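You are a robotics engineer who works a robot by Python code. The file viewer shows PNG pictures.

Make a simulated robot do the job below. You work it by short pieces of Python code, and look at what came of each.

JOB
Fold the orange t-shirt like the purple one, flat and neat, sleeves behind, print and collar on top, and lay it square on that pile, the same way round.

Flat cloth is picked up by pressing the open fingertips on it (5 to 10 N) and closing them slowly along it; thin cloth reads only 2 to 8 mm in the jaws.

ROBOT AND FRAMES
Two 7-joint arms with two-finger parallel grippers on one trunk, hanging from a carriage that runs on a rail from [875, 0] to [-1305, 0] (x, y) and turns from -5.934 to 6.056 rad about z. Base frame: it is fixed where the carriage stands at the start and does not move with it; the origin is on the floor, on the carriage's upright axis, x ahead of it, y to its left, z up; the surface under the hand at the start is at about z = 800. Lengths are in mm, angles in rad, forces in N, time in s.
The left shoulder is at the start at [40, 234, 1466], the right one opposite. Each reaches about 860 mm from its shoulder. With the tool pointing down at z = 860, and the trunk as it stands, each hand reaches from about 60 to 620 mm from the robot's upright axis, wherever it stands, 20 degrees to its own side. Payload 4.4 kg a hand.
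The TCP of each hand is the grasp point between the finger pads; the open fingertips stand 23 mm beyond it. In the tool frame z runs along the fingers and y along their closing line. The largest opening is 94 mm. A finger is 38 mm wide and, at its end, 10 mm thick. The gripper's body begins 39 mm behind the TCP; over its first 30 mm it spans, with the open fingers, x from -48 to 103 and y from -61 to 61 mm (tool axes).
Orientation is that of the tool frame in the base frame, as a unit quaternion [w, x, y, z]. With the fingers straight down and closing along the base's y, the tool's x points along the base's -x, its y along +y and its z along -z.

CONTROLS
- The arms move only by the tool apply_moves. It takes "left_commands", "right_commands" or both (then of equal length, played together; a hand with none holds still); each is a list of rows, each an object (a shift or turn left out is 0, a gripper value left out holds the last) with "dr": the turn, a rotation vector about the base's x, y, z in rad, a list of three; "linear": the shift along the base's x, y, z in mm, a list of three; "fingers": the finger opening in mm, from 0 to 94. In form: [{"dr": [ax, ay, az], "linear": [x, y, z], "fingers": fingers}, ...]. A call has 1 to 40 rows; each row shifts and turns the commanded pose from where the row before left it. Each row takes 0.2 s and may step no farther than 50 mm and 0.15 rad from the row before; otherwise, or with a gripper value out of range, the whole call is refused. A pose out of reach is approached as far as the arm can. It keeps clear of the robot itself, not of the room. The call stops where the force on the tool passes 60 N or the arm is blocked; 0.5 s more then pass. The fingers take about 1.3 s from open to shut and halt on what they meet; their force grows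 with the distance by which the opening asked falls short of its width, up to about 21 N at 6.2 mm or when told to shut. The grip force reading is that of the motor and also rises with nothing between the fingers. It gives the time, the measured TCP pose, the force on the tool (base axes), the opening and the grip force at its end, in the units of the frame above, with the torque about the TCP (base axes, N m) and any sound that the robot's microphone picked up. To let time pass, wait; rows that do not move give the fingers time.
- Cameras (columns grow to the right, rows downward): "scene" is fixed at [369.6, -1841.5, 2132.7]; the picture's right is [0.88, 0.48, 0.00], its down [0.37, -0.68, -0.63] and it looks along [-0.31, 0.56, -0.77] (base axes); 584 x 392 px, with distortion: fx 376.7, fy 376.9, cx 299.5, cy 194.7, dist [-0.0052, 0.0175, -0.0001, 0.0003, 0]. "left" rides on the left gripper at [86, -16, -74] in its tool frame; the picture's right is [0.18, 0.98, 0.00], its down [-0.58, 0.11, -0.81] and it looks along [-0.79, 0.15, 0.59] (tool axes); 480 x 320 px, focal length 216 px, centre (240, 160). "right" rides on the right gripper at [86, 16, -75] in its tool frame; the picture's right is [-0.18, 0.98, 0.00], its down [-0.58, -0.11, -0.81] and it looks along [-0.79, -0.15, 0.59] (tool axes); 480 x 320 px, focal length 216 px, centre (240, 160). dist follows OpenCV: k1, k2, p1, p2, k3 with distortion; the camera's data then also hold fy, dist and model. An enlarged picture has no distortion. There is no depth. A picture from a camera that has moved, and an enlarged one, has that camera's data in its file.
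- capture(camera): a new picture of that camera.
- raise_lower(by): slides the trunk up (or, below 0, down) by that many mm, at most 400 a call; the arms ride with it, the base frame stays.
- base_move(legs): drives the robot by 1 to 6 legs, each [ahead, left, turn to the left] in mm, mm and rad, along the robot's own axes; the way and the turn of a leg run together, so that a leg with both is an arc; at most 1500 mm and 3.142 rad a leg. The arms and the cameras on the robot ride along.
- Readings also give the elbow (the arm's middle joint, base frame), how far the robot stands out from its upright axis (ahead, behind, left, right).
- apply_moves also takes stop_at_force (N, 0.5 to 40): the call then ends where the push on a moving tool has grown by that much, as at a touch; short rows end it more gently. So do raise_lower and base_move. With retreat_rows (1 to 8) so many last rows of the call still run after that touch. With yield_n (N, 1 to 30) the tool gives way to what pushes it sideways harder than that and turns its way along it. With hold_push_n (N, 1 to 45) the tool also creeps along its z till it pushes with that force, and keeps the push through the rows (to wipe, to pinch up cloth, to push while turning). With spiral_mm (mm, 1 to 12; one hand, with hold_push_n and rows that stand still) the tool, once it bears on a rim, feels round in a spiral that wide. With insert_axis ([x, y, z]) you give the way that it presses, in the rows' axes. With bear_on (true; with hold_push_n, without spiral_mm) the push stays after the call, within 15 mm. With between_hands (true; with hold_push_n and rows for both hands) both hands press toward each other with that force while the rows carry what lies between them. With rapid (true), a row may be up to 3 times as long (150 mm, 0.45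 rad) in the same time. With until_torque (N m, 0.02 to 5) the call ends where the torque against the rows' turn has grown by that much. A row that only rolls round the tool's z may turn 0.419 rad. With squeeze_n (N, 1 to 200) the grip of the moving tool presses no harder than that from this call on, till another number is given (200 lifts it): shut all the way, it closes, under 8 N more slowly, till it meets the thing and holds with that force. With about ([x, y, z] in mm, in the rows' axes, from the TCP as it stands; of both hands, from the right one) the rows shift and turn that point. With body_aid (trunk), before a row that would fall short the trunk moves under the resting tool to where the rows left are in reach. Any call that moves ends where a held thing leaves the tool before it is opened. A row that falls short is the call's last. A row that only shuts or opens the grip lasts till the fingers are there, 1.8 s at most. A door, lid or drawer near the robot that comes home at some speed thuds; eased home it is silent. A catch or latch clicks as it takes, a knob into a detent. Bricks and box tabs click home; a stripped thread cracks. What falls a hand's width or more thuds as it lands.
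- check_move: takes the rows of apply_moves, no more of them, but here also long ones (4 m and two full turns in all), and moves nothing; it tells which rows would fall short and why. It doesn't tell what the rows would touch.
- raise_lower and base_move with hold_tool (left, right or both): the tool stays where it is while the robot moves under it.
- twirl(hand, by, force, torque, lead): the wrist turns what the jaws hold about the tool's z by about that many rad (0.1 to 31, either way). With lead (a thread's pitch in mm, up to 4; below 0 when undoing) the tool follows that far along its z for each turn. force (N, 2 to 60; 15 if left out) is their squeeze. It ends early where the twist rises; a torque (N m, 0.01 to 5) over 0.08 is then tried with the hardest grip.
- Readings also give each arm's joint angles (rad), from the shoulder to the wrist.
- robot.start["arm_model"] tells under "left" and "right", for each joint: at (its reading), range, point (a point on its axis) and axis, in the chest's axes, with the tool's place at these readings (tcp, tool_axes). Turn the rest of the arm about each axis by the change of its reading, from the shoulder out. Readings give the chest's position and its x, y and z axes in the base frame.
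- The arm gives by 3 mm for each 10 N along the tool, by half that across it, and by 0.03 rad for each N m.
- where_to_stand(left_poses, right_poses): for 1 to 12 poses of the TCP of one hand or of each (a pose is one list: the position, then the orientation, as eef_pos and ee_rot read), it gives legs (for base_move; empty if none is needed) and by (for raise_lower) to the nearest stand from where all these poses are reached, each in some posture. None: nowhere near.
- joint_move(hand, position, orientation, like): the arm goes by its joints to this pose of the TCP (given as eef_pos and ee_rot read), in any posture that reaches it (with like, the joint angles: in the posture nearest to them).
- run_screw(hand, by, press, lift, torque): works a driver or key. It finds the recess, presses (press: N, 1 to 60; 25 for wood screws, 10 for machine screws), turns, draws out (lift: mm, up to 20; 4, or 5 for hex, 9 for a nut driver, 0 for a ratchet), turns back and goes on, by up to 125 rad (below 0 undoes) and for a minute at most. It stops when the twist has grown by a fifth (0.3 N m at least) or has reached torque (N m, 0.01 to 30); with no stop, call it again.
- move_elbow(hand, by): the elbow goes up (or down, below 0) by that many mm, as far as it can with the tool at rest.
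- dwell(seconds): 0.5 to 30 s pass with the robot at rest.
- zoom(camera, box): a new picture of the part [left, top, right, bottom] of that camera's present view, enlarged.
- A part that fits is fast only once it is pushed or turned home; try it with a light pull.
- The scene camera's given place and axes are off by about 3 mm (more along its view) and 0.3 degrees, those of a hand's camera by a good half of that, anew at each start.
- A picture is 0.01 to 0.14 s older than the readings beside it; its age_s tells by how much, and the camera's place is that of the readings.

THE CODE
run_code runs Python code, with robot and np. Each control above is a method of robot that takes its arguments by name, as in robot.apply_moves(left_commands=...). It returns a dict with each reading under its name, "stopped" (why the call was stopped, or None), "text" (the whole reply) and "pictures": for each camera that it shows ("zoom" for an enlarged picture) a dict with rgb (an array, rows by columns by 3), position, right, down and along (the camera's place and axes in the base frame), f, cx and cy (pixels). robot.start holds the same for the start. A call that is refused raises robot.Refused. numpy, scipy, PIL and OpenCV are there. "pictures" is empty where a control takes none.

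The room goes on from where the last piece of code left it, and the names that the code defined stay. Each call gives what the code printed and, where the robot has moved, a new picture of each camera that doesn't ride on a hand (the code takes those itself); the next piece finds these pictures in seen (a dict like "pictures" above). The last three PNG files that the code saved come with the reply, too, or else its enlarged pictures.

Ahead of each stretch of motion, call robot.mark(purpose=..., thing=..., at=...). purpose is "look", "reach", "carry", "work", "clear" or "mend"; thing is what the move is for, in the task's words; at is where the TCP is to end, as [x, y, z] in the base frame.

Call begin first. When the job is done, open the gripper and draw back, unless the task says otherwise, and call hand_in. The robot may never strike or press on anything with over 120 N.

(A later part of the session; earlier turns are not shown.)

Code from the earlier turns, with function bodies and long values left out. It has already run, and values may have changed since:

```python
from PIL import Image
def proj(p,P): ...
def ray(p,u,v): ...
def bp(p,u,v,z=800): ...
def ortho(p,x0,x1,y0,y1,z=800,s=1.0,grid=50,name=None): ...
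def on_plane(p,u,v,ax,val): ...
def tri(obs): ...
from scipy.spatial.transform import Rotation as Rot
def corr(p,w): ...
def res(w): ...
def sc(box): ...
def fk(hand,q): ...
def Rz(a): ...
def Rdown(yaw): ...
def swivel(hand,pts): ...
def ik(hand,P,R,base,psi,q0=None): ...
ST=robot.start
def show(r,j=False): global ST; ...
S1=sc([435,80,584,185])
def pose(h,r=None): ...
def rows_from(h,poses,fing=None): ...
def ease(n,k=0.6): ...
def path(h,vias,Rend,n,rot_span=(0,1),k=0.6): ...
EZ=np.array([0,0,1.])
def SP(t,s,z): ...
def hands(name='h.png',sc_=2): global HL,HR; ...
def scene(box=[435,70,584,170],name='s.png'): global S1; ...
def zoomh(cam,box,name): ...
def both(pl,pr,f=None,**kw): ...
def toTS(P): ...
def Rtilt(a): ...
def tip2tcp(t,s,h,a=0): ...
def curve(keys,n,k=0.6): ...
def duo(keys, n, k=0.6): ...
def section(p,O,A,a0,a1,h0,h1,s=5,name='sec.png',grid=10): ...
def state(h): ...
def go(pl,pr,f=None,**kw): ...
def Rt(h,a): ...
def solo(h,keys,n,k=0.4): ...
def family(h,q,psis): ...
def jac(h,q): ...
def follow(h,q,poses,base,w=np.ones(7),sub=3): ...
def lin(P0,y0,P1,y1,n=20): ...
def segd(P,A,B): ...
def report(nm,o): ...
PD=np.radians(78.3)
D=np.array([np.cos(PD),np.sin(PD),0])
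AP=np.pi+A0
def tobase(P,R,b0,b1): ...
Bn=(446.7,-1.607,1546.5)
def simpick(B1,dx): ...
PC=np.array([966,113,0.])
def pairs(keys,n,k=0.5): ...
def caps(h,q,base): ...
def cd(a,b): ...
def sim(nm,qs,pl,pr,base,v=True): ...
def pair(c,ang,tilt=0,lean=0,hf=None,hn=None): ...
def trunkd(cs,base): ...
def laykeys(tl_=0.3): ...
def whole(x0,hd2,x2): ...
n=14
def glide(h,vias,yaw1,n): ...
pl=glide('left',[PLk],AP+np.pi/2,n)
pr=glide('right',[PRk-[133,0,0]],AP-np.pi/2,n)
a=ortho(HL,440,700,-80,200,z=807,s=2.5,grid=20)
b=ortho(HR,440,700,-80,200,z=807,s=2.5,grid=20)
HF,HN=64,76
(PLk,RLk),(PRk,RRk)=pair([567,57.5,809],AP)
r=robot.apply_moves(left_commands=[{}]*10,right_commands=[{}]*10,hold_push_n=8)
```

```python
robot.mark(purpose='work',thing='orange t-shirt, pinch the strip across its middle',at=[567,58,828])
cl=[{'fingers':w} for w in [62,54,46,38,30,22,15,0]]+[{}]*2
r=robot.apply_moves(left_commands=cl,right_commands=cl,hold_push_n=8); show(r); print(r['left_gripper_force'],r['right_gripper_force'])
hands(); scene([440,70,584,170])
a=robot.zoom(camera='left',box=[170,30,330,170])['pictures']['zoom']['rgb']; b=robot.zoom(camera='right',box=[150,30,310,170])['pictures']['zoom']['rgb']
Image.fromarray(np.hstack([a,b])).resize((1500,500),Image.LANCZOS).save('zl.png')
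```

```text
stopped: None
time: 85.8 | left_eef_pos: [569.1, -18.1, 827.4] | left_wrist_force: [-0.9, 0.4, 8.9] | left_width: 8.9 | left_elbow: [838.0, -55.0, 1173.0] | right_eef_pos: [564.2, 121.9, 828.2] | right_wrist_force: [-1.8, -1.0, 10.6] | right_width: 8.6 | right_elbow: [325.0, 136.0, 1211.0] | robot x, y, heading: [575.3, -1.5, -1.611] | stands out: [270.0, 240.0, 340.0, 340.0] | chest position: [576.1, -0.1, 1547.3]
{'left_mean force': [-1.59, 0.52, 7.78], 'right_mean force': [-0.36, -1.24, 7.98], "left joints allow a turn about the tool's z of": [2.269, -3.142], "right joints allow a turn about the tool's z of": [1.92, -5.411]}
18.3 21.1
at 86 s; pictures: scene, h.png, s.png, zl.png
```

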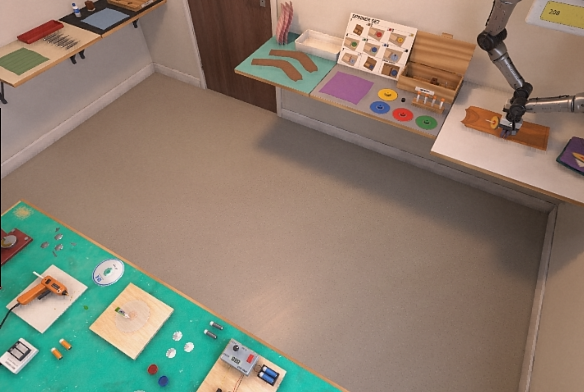

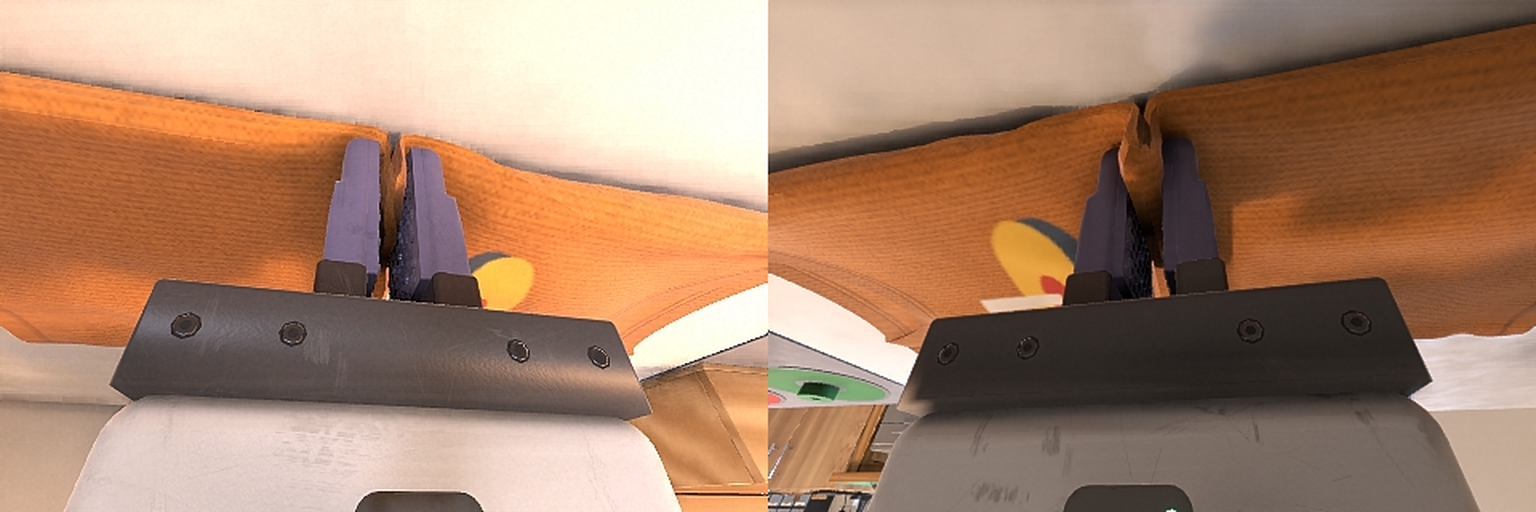

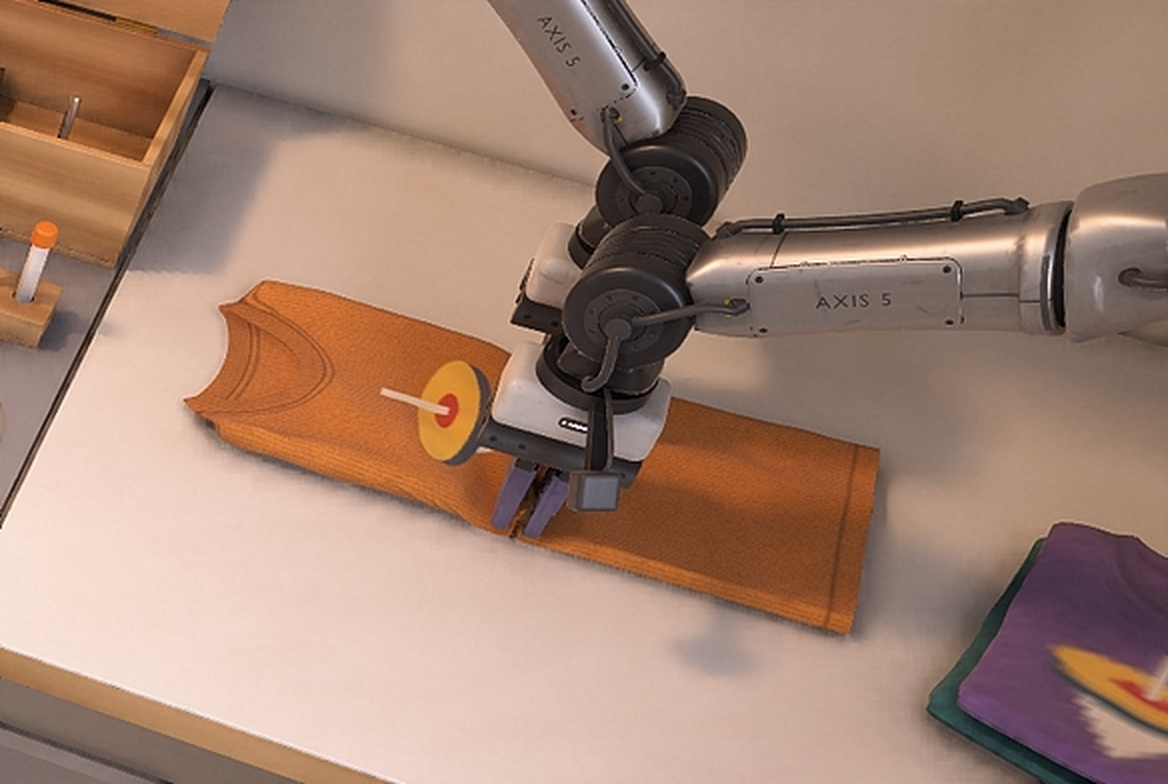

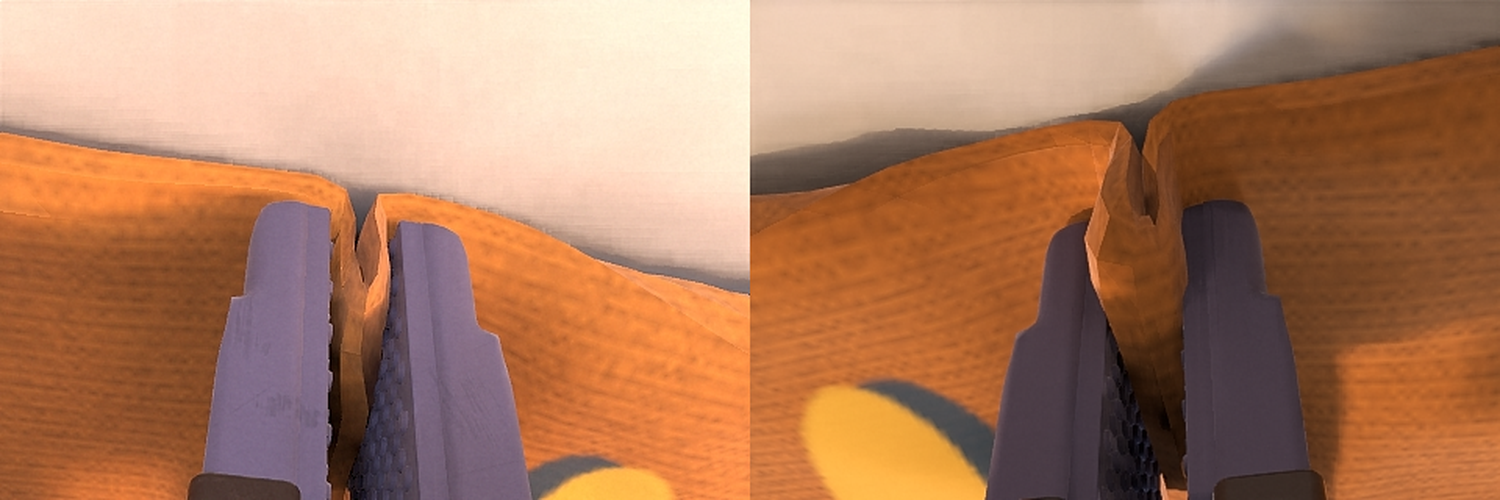

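```python
def base_now(): return (ST['chest position'][0],ST['robot x, y, heading'][2],ST['chest position'][2])
def qnow(): return [ST['left_joint angles'],ST['right_joint angles']]
HF,HN=64.5,76.5
pl,pr=pairs([[566.7,57.7,805,AP,0,0],[561,57.5,826,AP,0,0],[465,54,932,AP,0,0],[455,50,1052,AP,0,0]],18,0.6)
sim('lift',qnow(),pl,pr,base_now())
robot.mark(purpose='work',thing='orange t-shirt, lift its middle to fold it in half',at=[455,50,1075])
r=go(pl,pr,[0]*18); print(ST['left_joint angles'],ST['right_joint angles'],ST['left_gripper_force'],ST['right_gripper_force'])
hands(); scene([450,50,570,150])
```

```text
lift: arms 21 trunk 32 ymax 270 xmax 924 err 0.000 0.000 [ 0.05 -0.   -1.64  1.86  0.05 -1.86 -1.41] [ 776.  -65. 1173.] [-0.78  0.65 -1.19  2.25 -0.53 -1.41  1.24] [ 145.  191. 1316.]
stopped: None
time: 89.9 | left_eef_pos: [459.1, -26.9, 1072.1] | left_wrist_force: [-1.7, 0.7, -0.7] | left_width: 8.6 | left_elbow: [778.0, -64.0, 1173.0] | right_eef_pos: [452.3, 113.9, 1072.7] | right_wrist_force: [0.0, 0.8, -1.0] | right_width: 8.2 | right_elbow: [145.0, 191.0, 1317.0] | robot x, y, heading: [575.3, -1.5, -1.611] | stands out: [270.0, 250.0, 290.0, 510.0] | chest position: [576.1, -0.2, 1547.5]
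{"left joints allow a turn about the tool's z of": [2.443, -2.269], "right joints allow a turn about the tool's z of": [2.094, -5.411]}
[0.051, 0.002, -1.644, 1.859, 0.049, -1.857, -1.405] [-0.791, 0.651, -1.176, 2.244, -0.522, -1.393, 1.239] 18.0 20.5
at 91 s; pictures: scene, h.png, s.png
```

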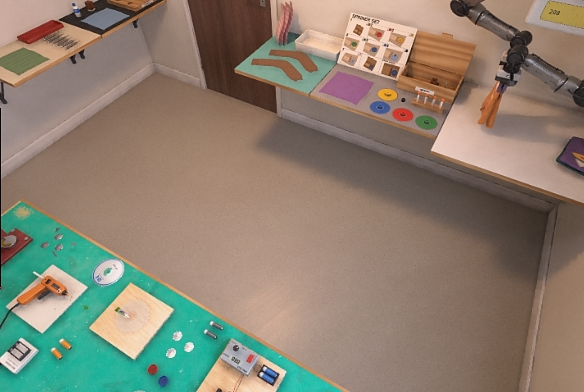

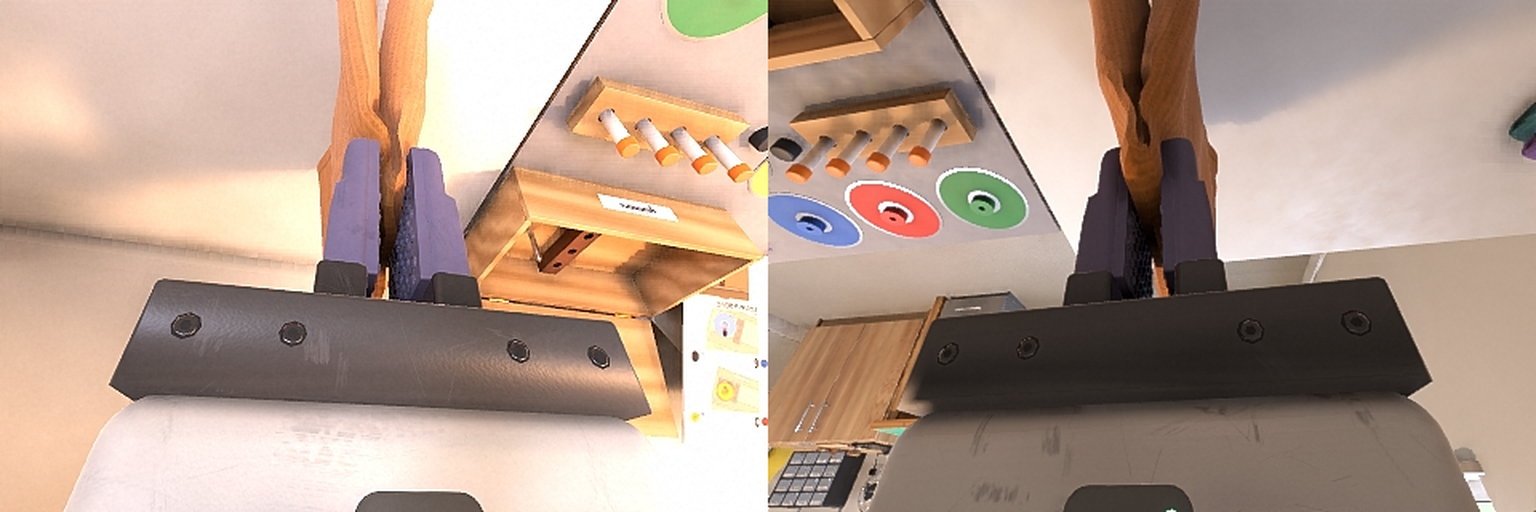

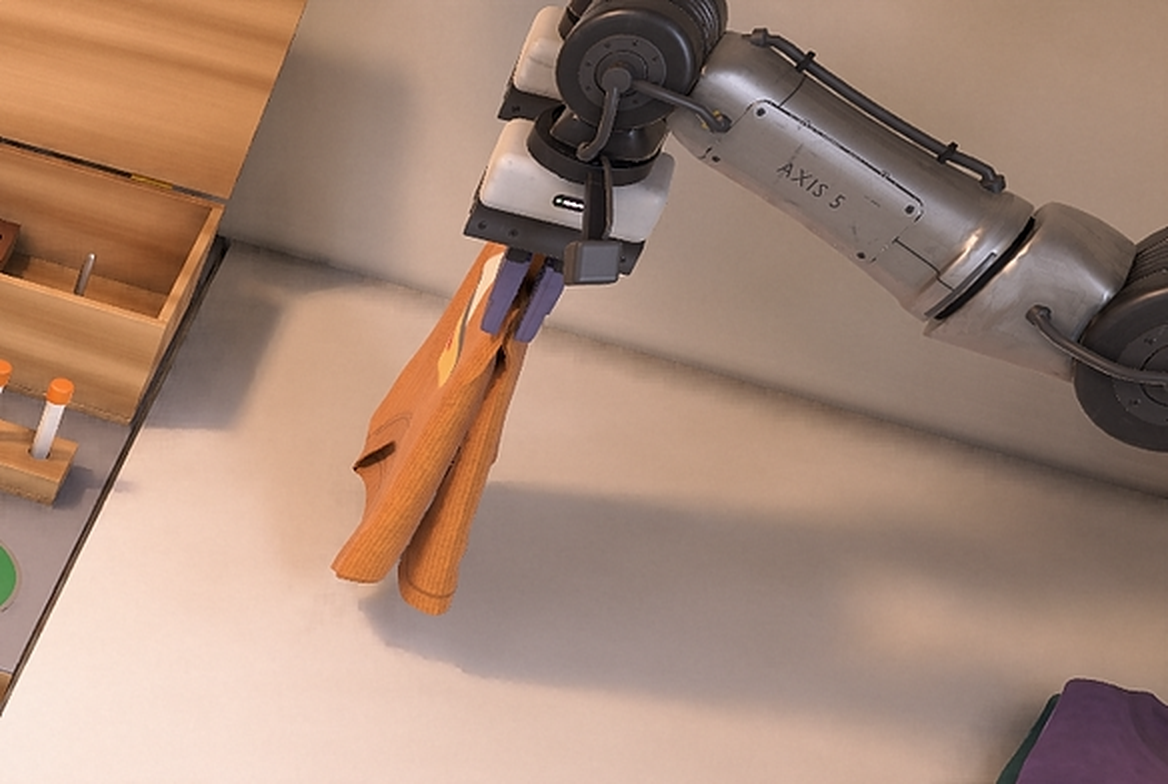

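```python
for nm,uv,y in [('hem near',(435,613),-42),('shoulder near',(365,582),-42),('collar tip near',(334,571),-10),('collar tip far',(354,469),100)]:
    print(nm,on_plane(S1,uv[0]/2,uv[1]/2,1,y))
B1=base_now()
def plan(B2,off,da,v=True):
    print(B2,off,da)
    c,_=tobase(list(PC+off),np.eye(3),B2,B1); a1=PD+2*np.pi-(B2[1]-B1[1])-da
    sw=pairs([[455,50,1052,AP,0,0],[500,-120,1065,AP+0.7,0,0],list(c)+[a1,0,0]],26)
    qs=sim('swing',qnow(),*sw,B1)
    lk=laykeys()
    qs=sim('over',qs,*pairs([list(PC+off)+[PD+2*np.pi-da,0,0],lk[0]],8),B2)
    qs=sim('lay1',qs,*pairs(lk[:4],8),B2)
    qs=sim('lay2',qs,*pairs(lk[3:],8),B2)
    print(c); return sw
plan((576,-0.1,1547),[-70,-110,1100],0.5); plan((576,-0.2,1547),[-70,-110,1100],0.5); plan((610,-0.1,1547),[-70,-110,1100],0.5);
```

```text
hem near [496.72 -42.   842.8 ]
shoulder near [448.86 -42.   849.64]
collar tip near [429.33 -10.   827.83]
collar tip far [416.56 100.   834.02]
(576, -0.1, 1547) [-70, -110, 1100] 0.5
  swing: arms 21 trunk 34 ymax 267 xmax 950 err 0.000 0.000 [-0.23 -0.   -0.52  2.21 -0.13 -2.   -0.15] [ 794.   12. 1177.] [ 0.7   0.3  -1.33  1.81  0.75 -1.69 -1.18] [ 249. -268. 1271.]
  over: arms 21 trunk 28 ymax 304 xmax 1115 err 0.000 0.000 [-0.28 -0.02 -0.19  2.26 -0.08 -1.84  0.04] [ 566.  223. 1178.] [ 0.89 -0.13 -1.48  1.25  0.72 -1.51 -1.66] [ 885. -185. 1317.]
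  lay1: arms 21 trunk 6 ymax 304 xmax 1115 err 0.000 0.000 [-0.22 -0.19 -0.42  1.7  -0.41 -1.61  0.27] [ 578.  150. 1185.] [ 0.71  0.17 -1.46  1.27  0.81 -1.15 -1.88] [ 836. -294. 1266.]
  lay2: arms 21 trunk -33 ymax 222 xmax 1100 err 0.000 0.000 [ 0.04 -0.4  -0.54  0.8  -0.6  -1.27  0.76] [ 665.   67. 1209.] [ 0.56  0.31 -1.43  1.    1.02 -0.7  -2.31] [ 782. -341. 1239.]
[ 598.22 -319.25 1100.5 ]
(576, -0.2, 1547) [-70, -110, 1100] 0.5
  swing: arms 21 trunk 34 ymax 266 xmax 956 err 0.000 0.000 [-0.28  0.02 -0.46  2.26 -0.12 -1.99 -0.11] [ 804.   29. 1180.] [ 0.72  0.21 -1.36  1.74  0.75 -1.68 -1.24] [ 283. -280. 1273.]
  over: arms 21 trunk 17 ymax 317 xmax 1115 err 0.000 0.000 [-0.34 -0.   -0.11  2.31 -0.06 -1.82  0.08] [ 568.  236. 1183.] [ 0.89 -0.24 -1.51  1.15  0.73 -1.48 -1.73] [ 865. -175. 1324.]
  lay1: arms 21 trunk 9 ymax 316 xmax 1115 err 0.000 0.000 [-0.26 -0.18 -0.35  1.76 -0.4  -1.61  0.3 ] [ 582.  158. 1185.] [ 0.73  0.06 -1.49  1.17  0.83 -1.15 -1.96] [ 817. -280. 1268.]
  lay2: arms 18 trunk -29 ymax 230 xmax 1100 err 0.000 0.000 [ 0.   -0.38 -0.44  0.89 -0.63 -1.29  0.74] [ 661.   67. 1204.] [ 0.58  0.2  -1.44  0.89  1.05 -0.73 -2.43] [ 765. -321. 1238.]
[ 629.98 -315.45 1100.5 ]
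(610, -0.1, 1547) [-70, -110, 1100] 0.5
  swing: arms 21 trunk 34 ymax 267 xmax 952 err 0.000 0.000 [-0.32  0.01 -0.57  2.27 -0.17 -1.98 -0.13] [ 801.   43. 1183.] [ 0.66  0.32 -1.35  1.91  0.72 -1.71 -1.12] [ 242. -255. 1263.]
  over: arms 21 trunk 30 ymax 314 xmax 1115 err 0.000 0.000 [-0.37 -0.   -0.22  2.32 -0.1  -1.81  0.06] [ 566.  233. 1187.] [ 0.86 -0.1  -1.5   1.37  0.7  -1.56 -1.58] [ 912. -195. 1306.]
  lay1: arms 21 trunk 6 ymax 313 xmax 1115 err 0.000 0.000 [-0.31 -0.18 -0.45  1.76 -0.44 -1.6   0.29] [ 582.  156. 1190.] [ 0.69  0.21 -1.5   1.39  0.76 -1.17 -1.79] [ 859. -309. 1261.]
  lay2: arms 21 trunk -33 ymax 228 xmax 1100 err 0.000 0.000 [-0.05 -0.4  -0.55  0.88 -0.66 -1.28  0.76] [ 666.   70. 1207.] [ 0.54  0.37 -1.5   1.13  0.93 -0.68 -2.17] [ 803. -362. 1240.]
[ 596.19 -285.31 1100.5 ]
at 91 s; pictures: none, as the robot has not moved
```

```python
B2=(576,-0.15,1547)
pl,pr=plan(B2,[-70,-110,1098],0.5)
print(max(np.linalg.norm(x['dr']) for x in rows_from('left',pl)))
robot.mark(purpose='carry',thing='orange t-shirt, to the pile',at=[968,123,1120])
r=go(pl,pr)
hands(); scene([470,70,584,200])
```

```text
(576, -0.15, 1547) [-70, -110, 1098] 0.5
  swing: arms 21 trunk 34 ymax 266 xmax 953 err 0.000 0.000 [-0.26  0.01 -0.49  2.23 -0.13 -1.99 -0.13] [ 800.   20. 1178.] [ 0.71  0.25 -1.35  1.77  0.75 -1.68 -1.21] [ 266. -274. 1271.]
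  over: arms 21 trunk 22 ymax 311 xmax 1115 err 0.000 0.000 [-0.31 -0.01 -0.15  2.28 -0.07 -1.83  0.06] [ 567.  230. 1181.] [ 0.89 -0.19 -1.49  1.2   0.72 -1.49 -1.69] [ 875. -180. 1321.]
  lay1: arms 21 trunk 8 ymax 310 xmax 1115 err 0.000 0.000 [-0.24 -0.19 -0.39  1.73 -0.4  -1.61  0.28] [ 580.  154. 1185.] [ 0.72  0.12 -1.48  1.22  0.82 -1.15 -1.92] [ 826. -287. 1267.]
  lay2: arms 21 trunk -32 ymax 226 xmax 1100 err 0.000 0.000 [ 0.02 -0.39 -0.47  0.85 -0.64 -1.28  0.74] [ 661.   65. 1207.] [ 0.57  0.25 -1.44  0.95  1.04 -0.72 -2.37] [ 773. -332. 1238.]
[ 614.15 -317.74 1098.5 ]
0.12864137457744904
stopped: None
time: 96.3 | left_eef_pos: [657.3, -254.3, 1122.1] | left_wrist_force: [-1.2, 2.2, -0.2] | left_width: 7.9 | left_elbow: [802.0, 20.0, 1178.0] | right_eef_pos: [578.9, -371.4, 1121.9] | right_wrist_force: [-1.3, 0.3, 1.3] | right_width: 7.4 | right_elbow: [266.0, -276.0, 1272.0] | robot x, y, heading: [575.3, -1.5, -1.611] | stands out: [460.0, 110.0, 300.0, 360.0] | chest position: [576.2, -0.2, 1547.0]
{"left joints allow a turn about the tool's z of": [4.712, -0.524], "right joints allow a turn about the tool's z of": [3.316, -2.269]}
at 97 s; pictures: scene, h.png, s.png
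```

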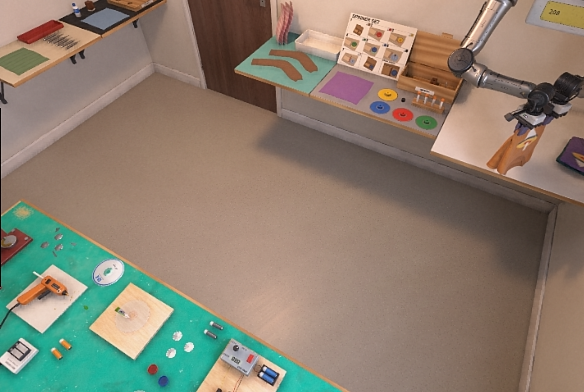

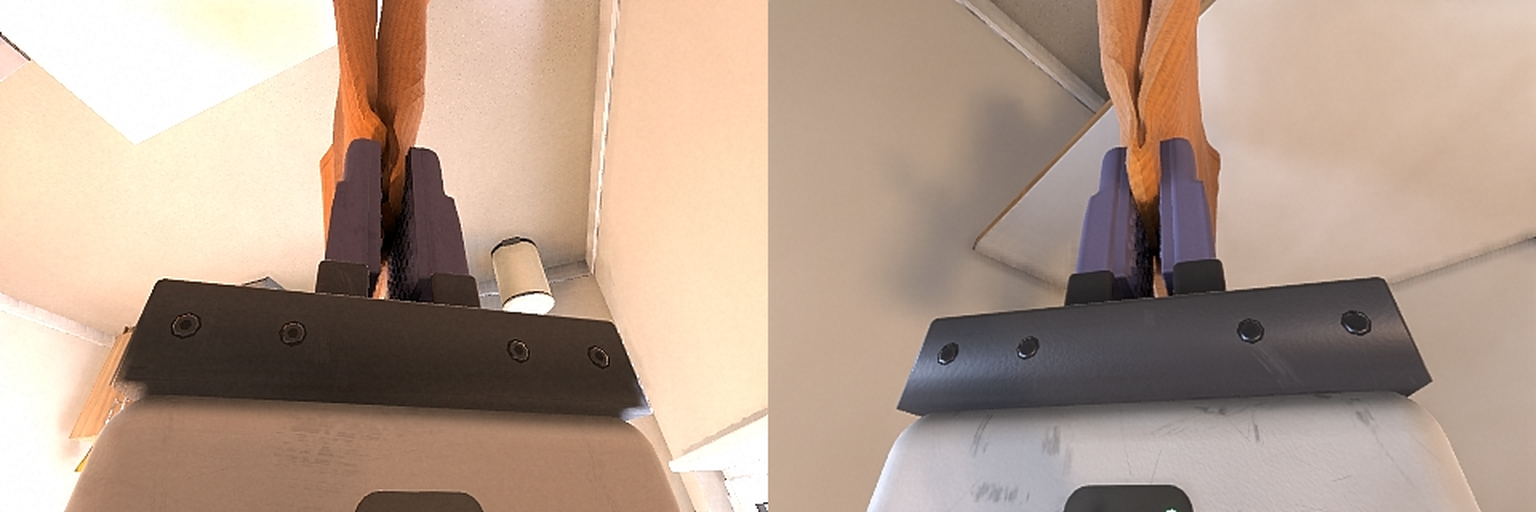

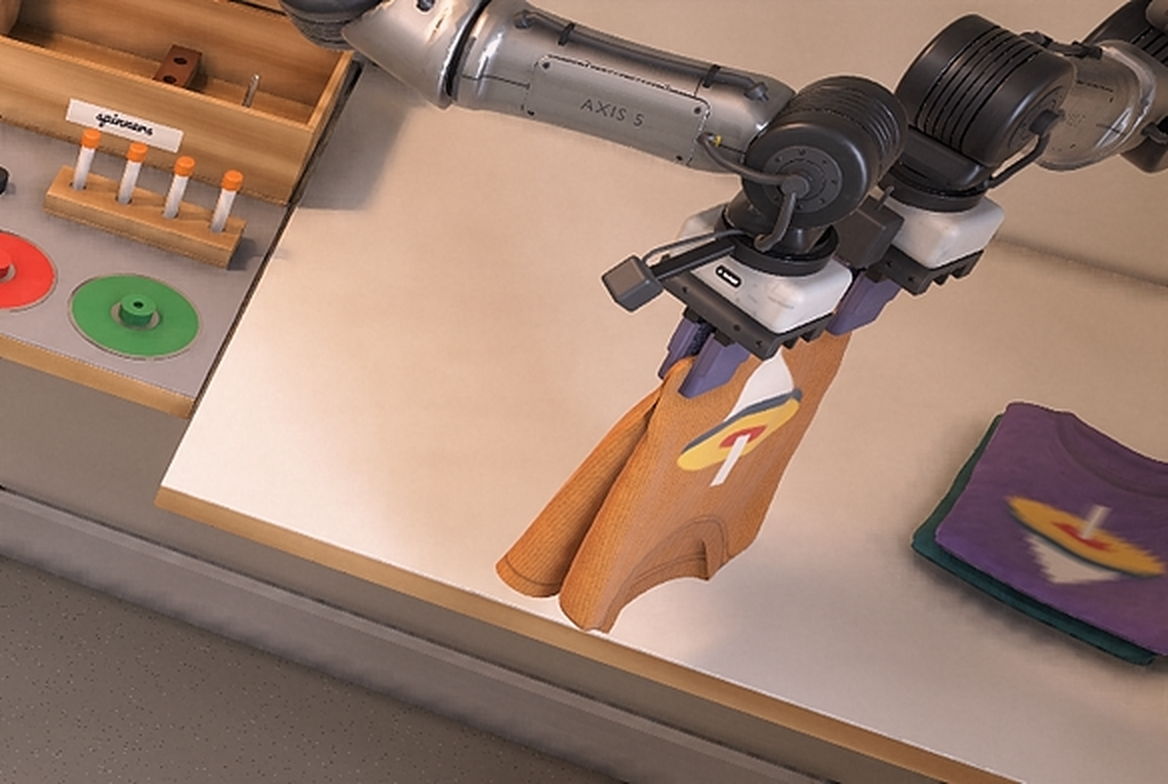

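```python
r=robot.base_move(legs=[[0,0,1.46]]); show(r,1)
hands(); scene([500,70,584,190])
a=ortho(HL,820,1180,-220,220,z=836,s=2,grid=20); b=ortho(HR,760,1120,-220,220,z=836,s=2,grid=20)
Image.fromarray(np.hstack([np.array(a),np.array(b)])).save('o.png')
```

```text
stopped: None
time: 102.4 | left_eef_pos: [836.9, 54.8, 1122.0] | left_wrist_force: [-1.4, -1.5, 0.2] | left_width: 7.7 | left_elbow: [579.0, 226.0, 1178.0] | right_eef_pos: [945.3, -35.2, 1121.5] | right_wrist_force: [0.0, -0.2, 0.3] | right_width: 7.2 | right_elbow: [819.0, -337.0, 1272.0] | robot x, y, heading: [575.8, 1.5, -0.133] | stands out: [460.0, 110.0, 300.0, 360.0] | chest position: [576.2, -0.2, 1547.0]
[-0.257, 0.014, -0.497, 2.232, -0.122, -1.993, -0.124] [0.712, 0.258, -1.351, 1.778, 0.756, -1.674, -1.206]
at 103 s; pictures: scene, h.png, s.png, o.png
```

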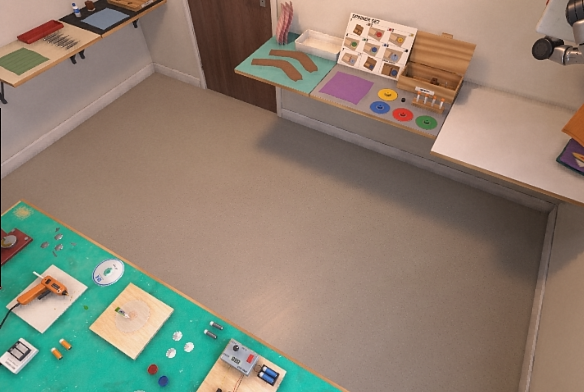

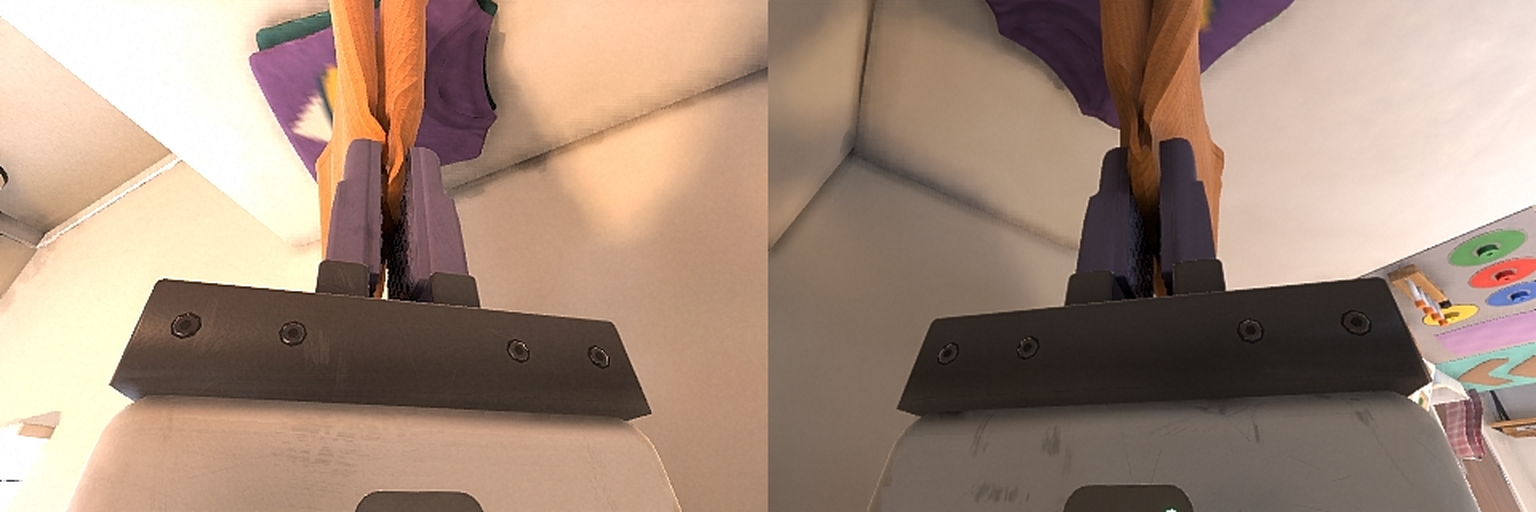

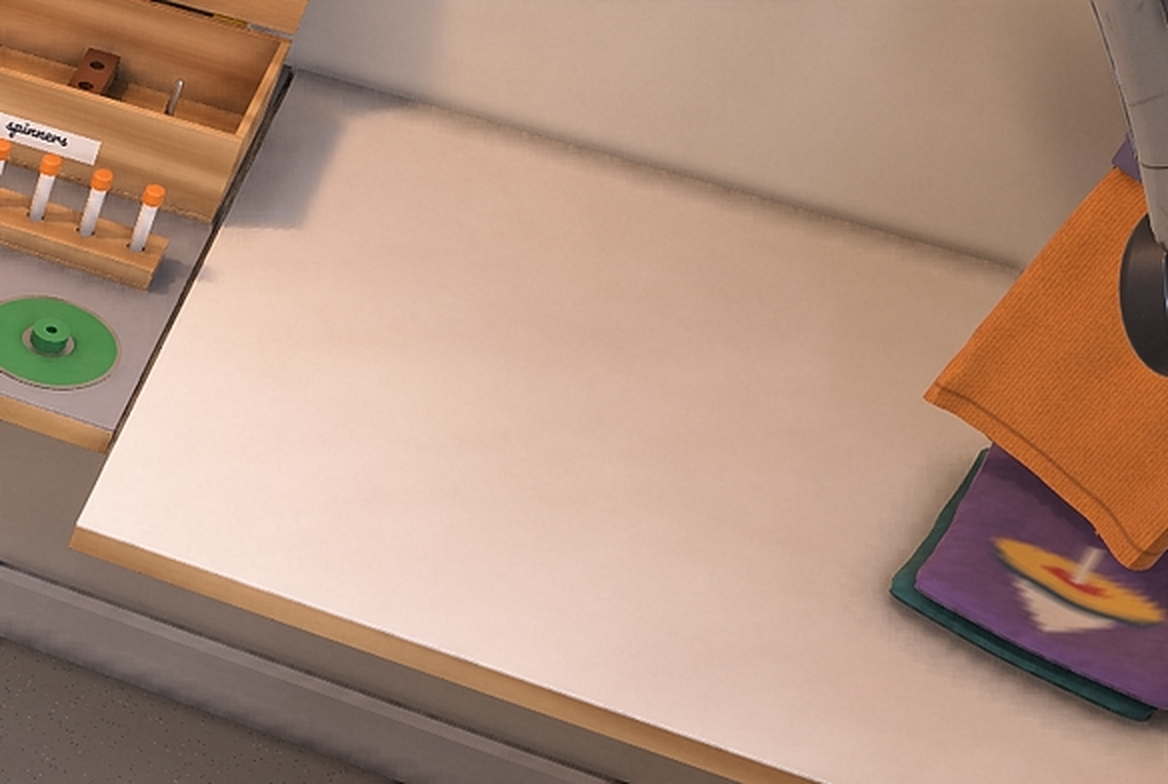

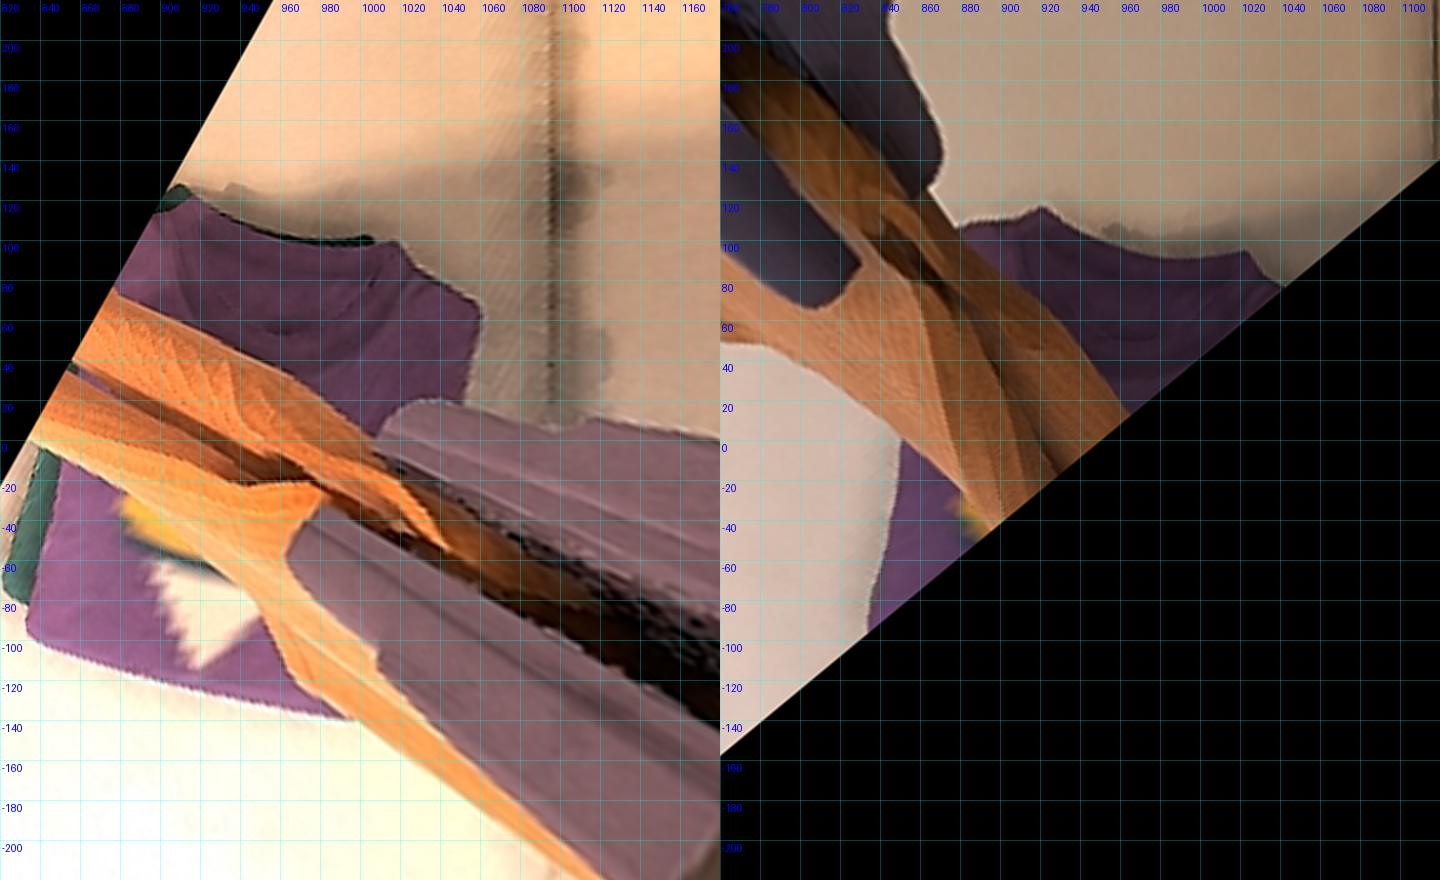

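```python
PD=np.radians(78.4); D=np.array([np.cos(PD),np.sin(PD),0]); EE=np.array([np.sin(PD),-np.cos(PD),0]); PC=np.array([971.,107,0])
def pkey():
    (pl_,Rl),(pr_,Rr)=pose('left'),pose('right'); a=pl_+23*Rl[:,2]; b=pr_+23*Rr[:,2]; e=(b-a)/np.linalg.norm(b-a)
    ang=np.arctan2(e[1],e[0])+np.pi/2; d=np.array([np.cos(ang),np.sin(ang),0]); zt=(Rl[:,2]+Rr[:,2])/2
    return list(a+(b-a)*HN/(HN+HF))+[ang,np.arcsin(zt@d),np.arcsin(zt@e)]
def LK(s,h,t,l,e=0): return list(PC+s*D+e*EE+(837+h)*EZ)+[PD,t,l]
print(np.round(pkey(),2))
pl,pr=pairs([pkey(),LK(0,255,0,0.2,-6),LK(22,226,0,0.23,-1)],14,0.8)
qs=sim('over',qnow(),pl,pr,base_now())
print('camera x max',max((P+R@np.array([103,y,-65]))[0] for P,R in pr for y in (0,32)))
sim('lay1',qs,*pairs([LK(22,226,0,.23),LK(-20,205,0.1,.18),LK(-115,125,0.2,0.05)],8),base_now());
```

```text
[ 895.74    5.99 1098.73    0.88    0.      0.  ]
  over: arms 21 trunk 20 ymax 324 xmax 1112 err 0.000 0.000 [-0.35  0.03 -0.16  2.19 -0.05 -1.62  0.08] [ 550.  245. 1184.] [ 0.85 -0.2  -1.55  1.12  0.63 -1.4  -1.67] [ 869. -169. 1311.]
camera x max 1116.2137710341374
  lay1: arms 21 trunk 5 ymax 315 xmax 1112 err 0.000 0.000 [-0.23 -0.2  -0.43  1.66 -0.48 -1.55  0.33] [ 582.  148. 1185.] [ 0.71  0.17 -1.5   1.25  0.79 -1.05 -1.89] [ 825. -304. 1265.]
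at 103 s; pictures: none, as the robot has not moved
```

```python
robot.mark(purpose='carry',thing='orange t-shirt, onto the pile',at=[927,-108,877])
r=go(pl,pr); print(np.round(pkey(),2))
hands(); scene([524,90,584,180])
a=ortho(HL,820,1180,-180,260,z=834,s=2,grid=20); b=ortho(HR,760,1120,-180,260,z=834,s=2,grid=20)
Image.fromarray(np.hstack([np.array(a),np.array(b)])).save('o.png')
```

```text
stopped: None
time: 106.4 | left_eef_pos: [894.5, 144.4, 1085.5] | left_wrist_force: [0.0, -1.7, 0.6] | left_width: 7.7 | left_elbow: [551.0, 247.0, 1185.0] | right_eef_pos: [1032.3, 116.3, 1085.7] | right_wrist_force: [-1.5, -1.6, 0.7] | right_width: 7.2 | right_elbow: [868.0, -170.0, 1311.0] | robot x, y, heading: [575.8, 1.5, -0.135] | stands out: [530.0, 130.0, 300.0, 300.0] | chest position: [576.1, -0.3, 1547.0]
{"left joints allow a turn about the tool's z of": [2.967, -0.524], "right joints allow a turn about the tool's z of": [1.745, -1.571]}
[ 974.37  128.14 1063.21    1.37    0.      0.23]
at 107 s; pictures: scene, h.png, s.png, o.png
```

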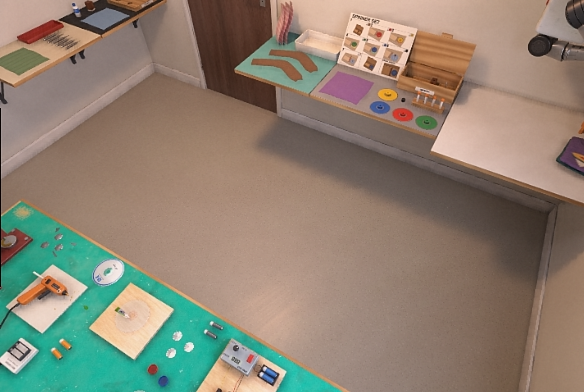

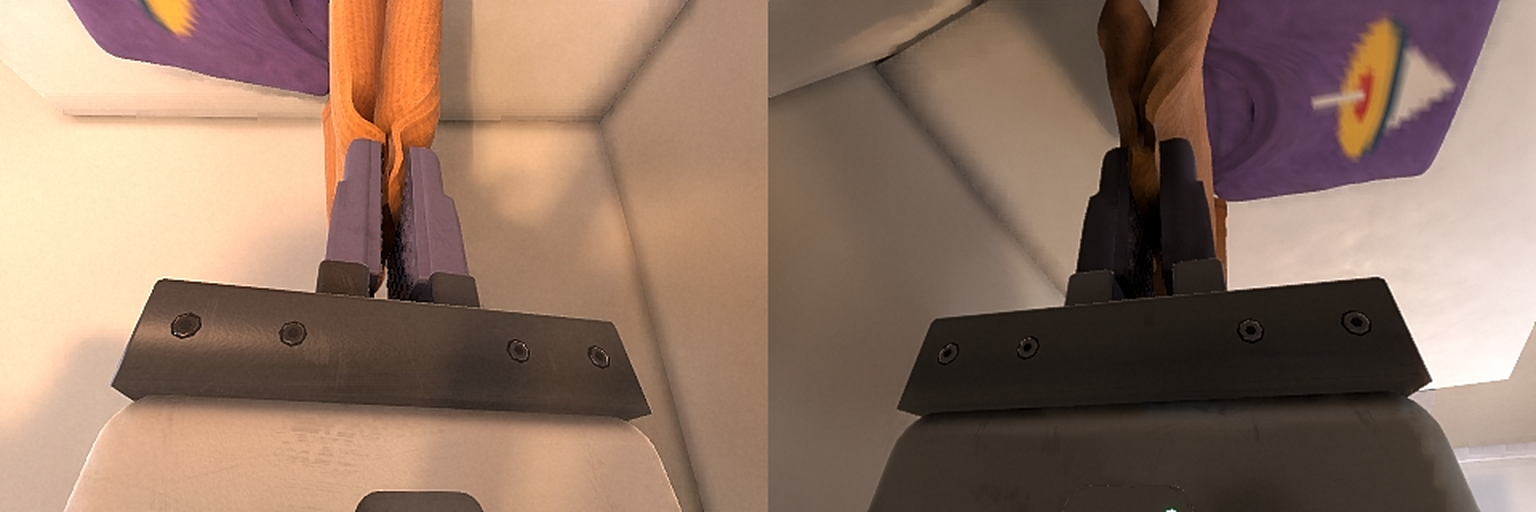

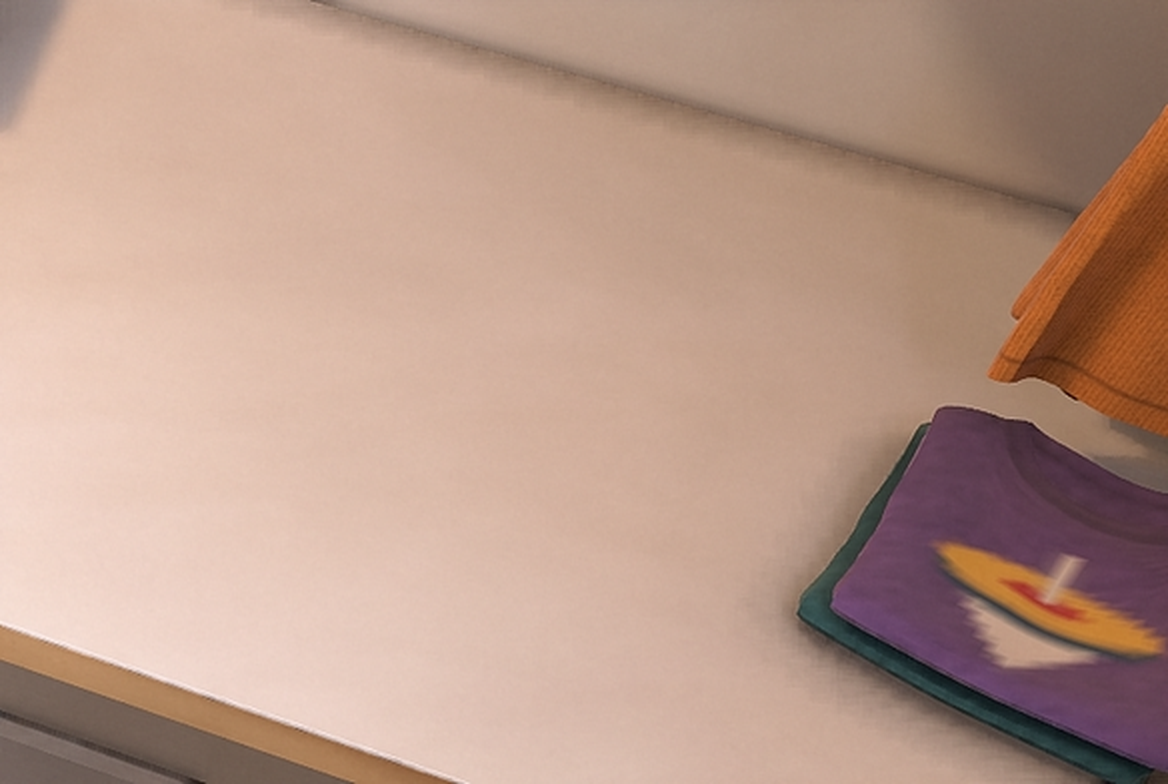

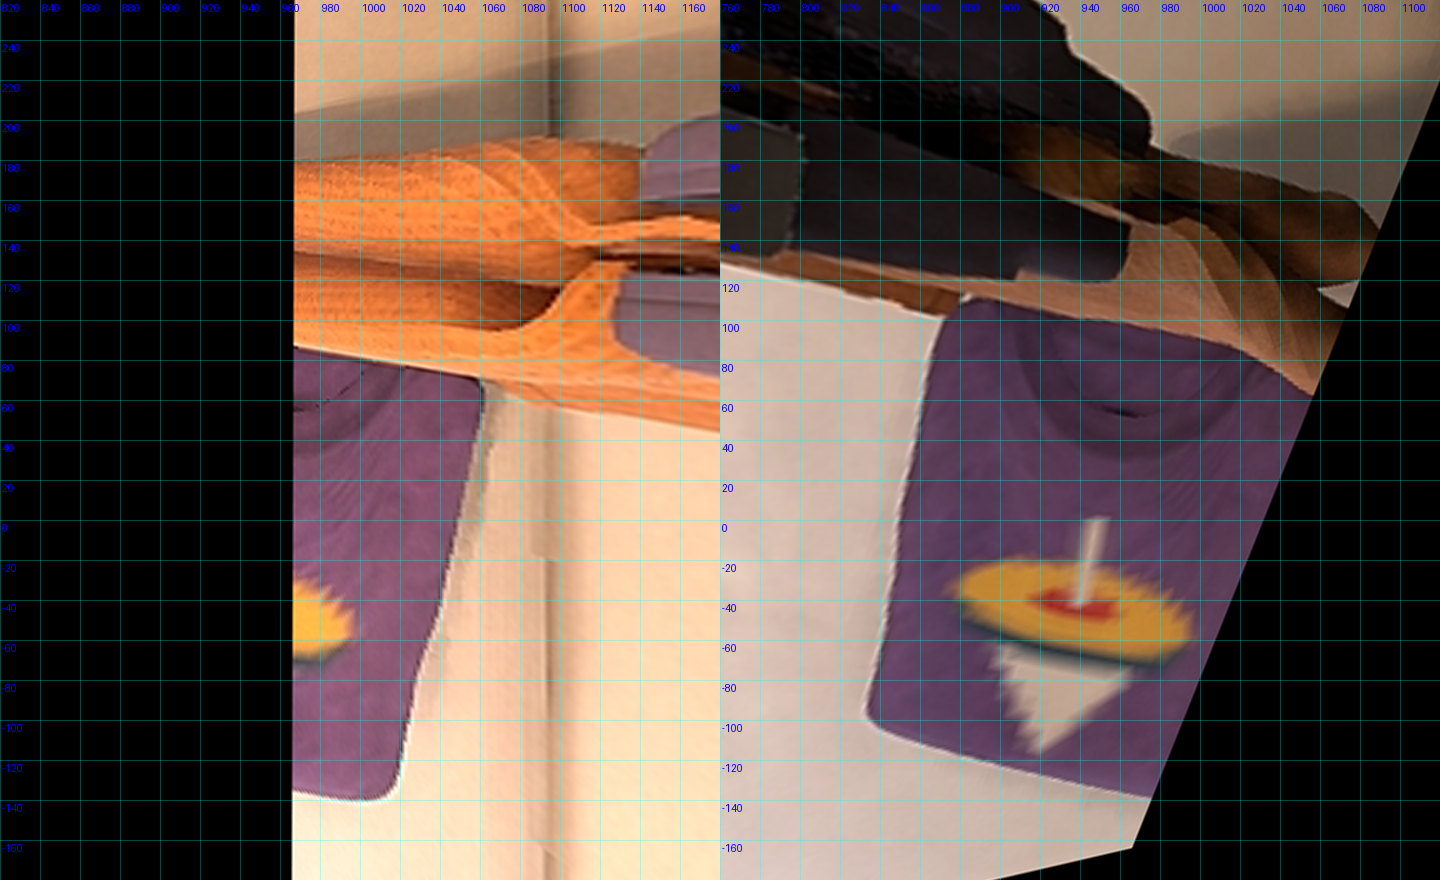

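```python
def toP(P): d=np.asarray(P)-PC; return np.round([d@D,d@EE,P[2]-837],1)
zr_=zoomh('right',[230,80,350,160],'zr.png')
zs=sc([554,110,584,150]); Image.fromarray(zs['rgb']).resize((1168,784),Image.LANCZOS).save('zs.png')
X,e_=tri([(HR,(1226-768)/1.6,200/1.6),(S1,990/2,378/2)]); print(toP(X),e_)
X,e_=tri([(HR,(1453-768)/1.6,88/1.6),(S1,1005/2,667/2)]); print('print tip',toP(X),e_)
```

```text
[-22.2 -81.   24.1] [array([-0.5,  1.8]), array([1.3, 2.3])]
print tip [-226.6   -6.     1.1] [array([ 0.5, -1. ]), array([-0.9, -0.8])]
at 107 s; pictures: zr.png, zs.png
```

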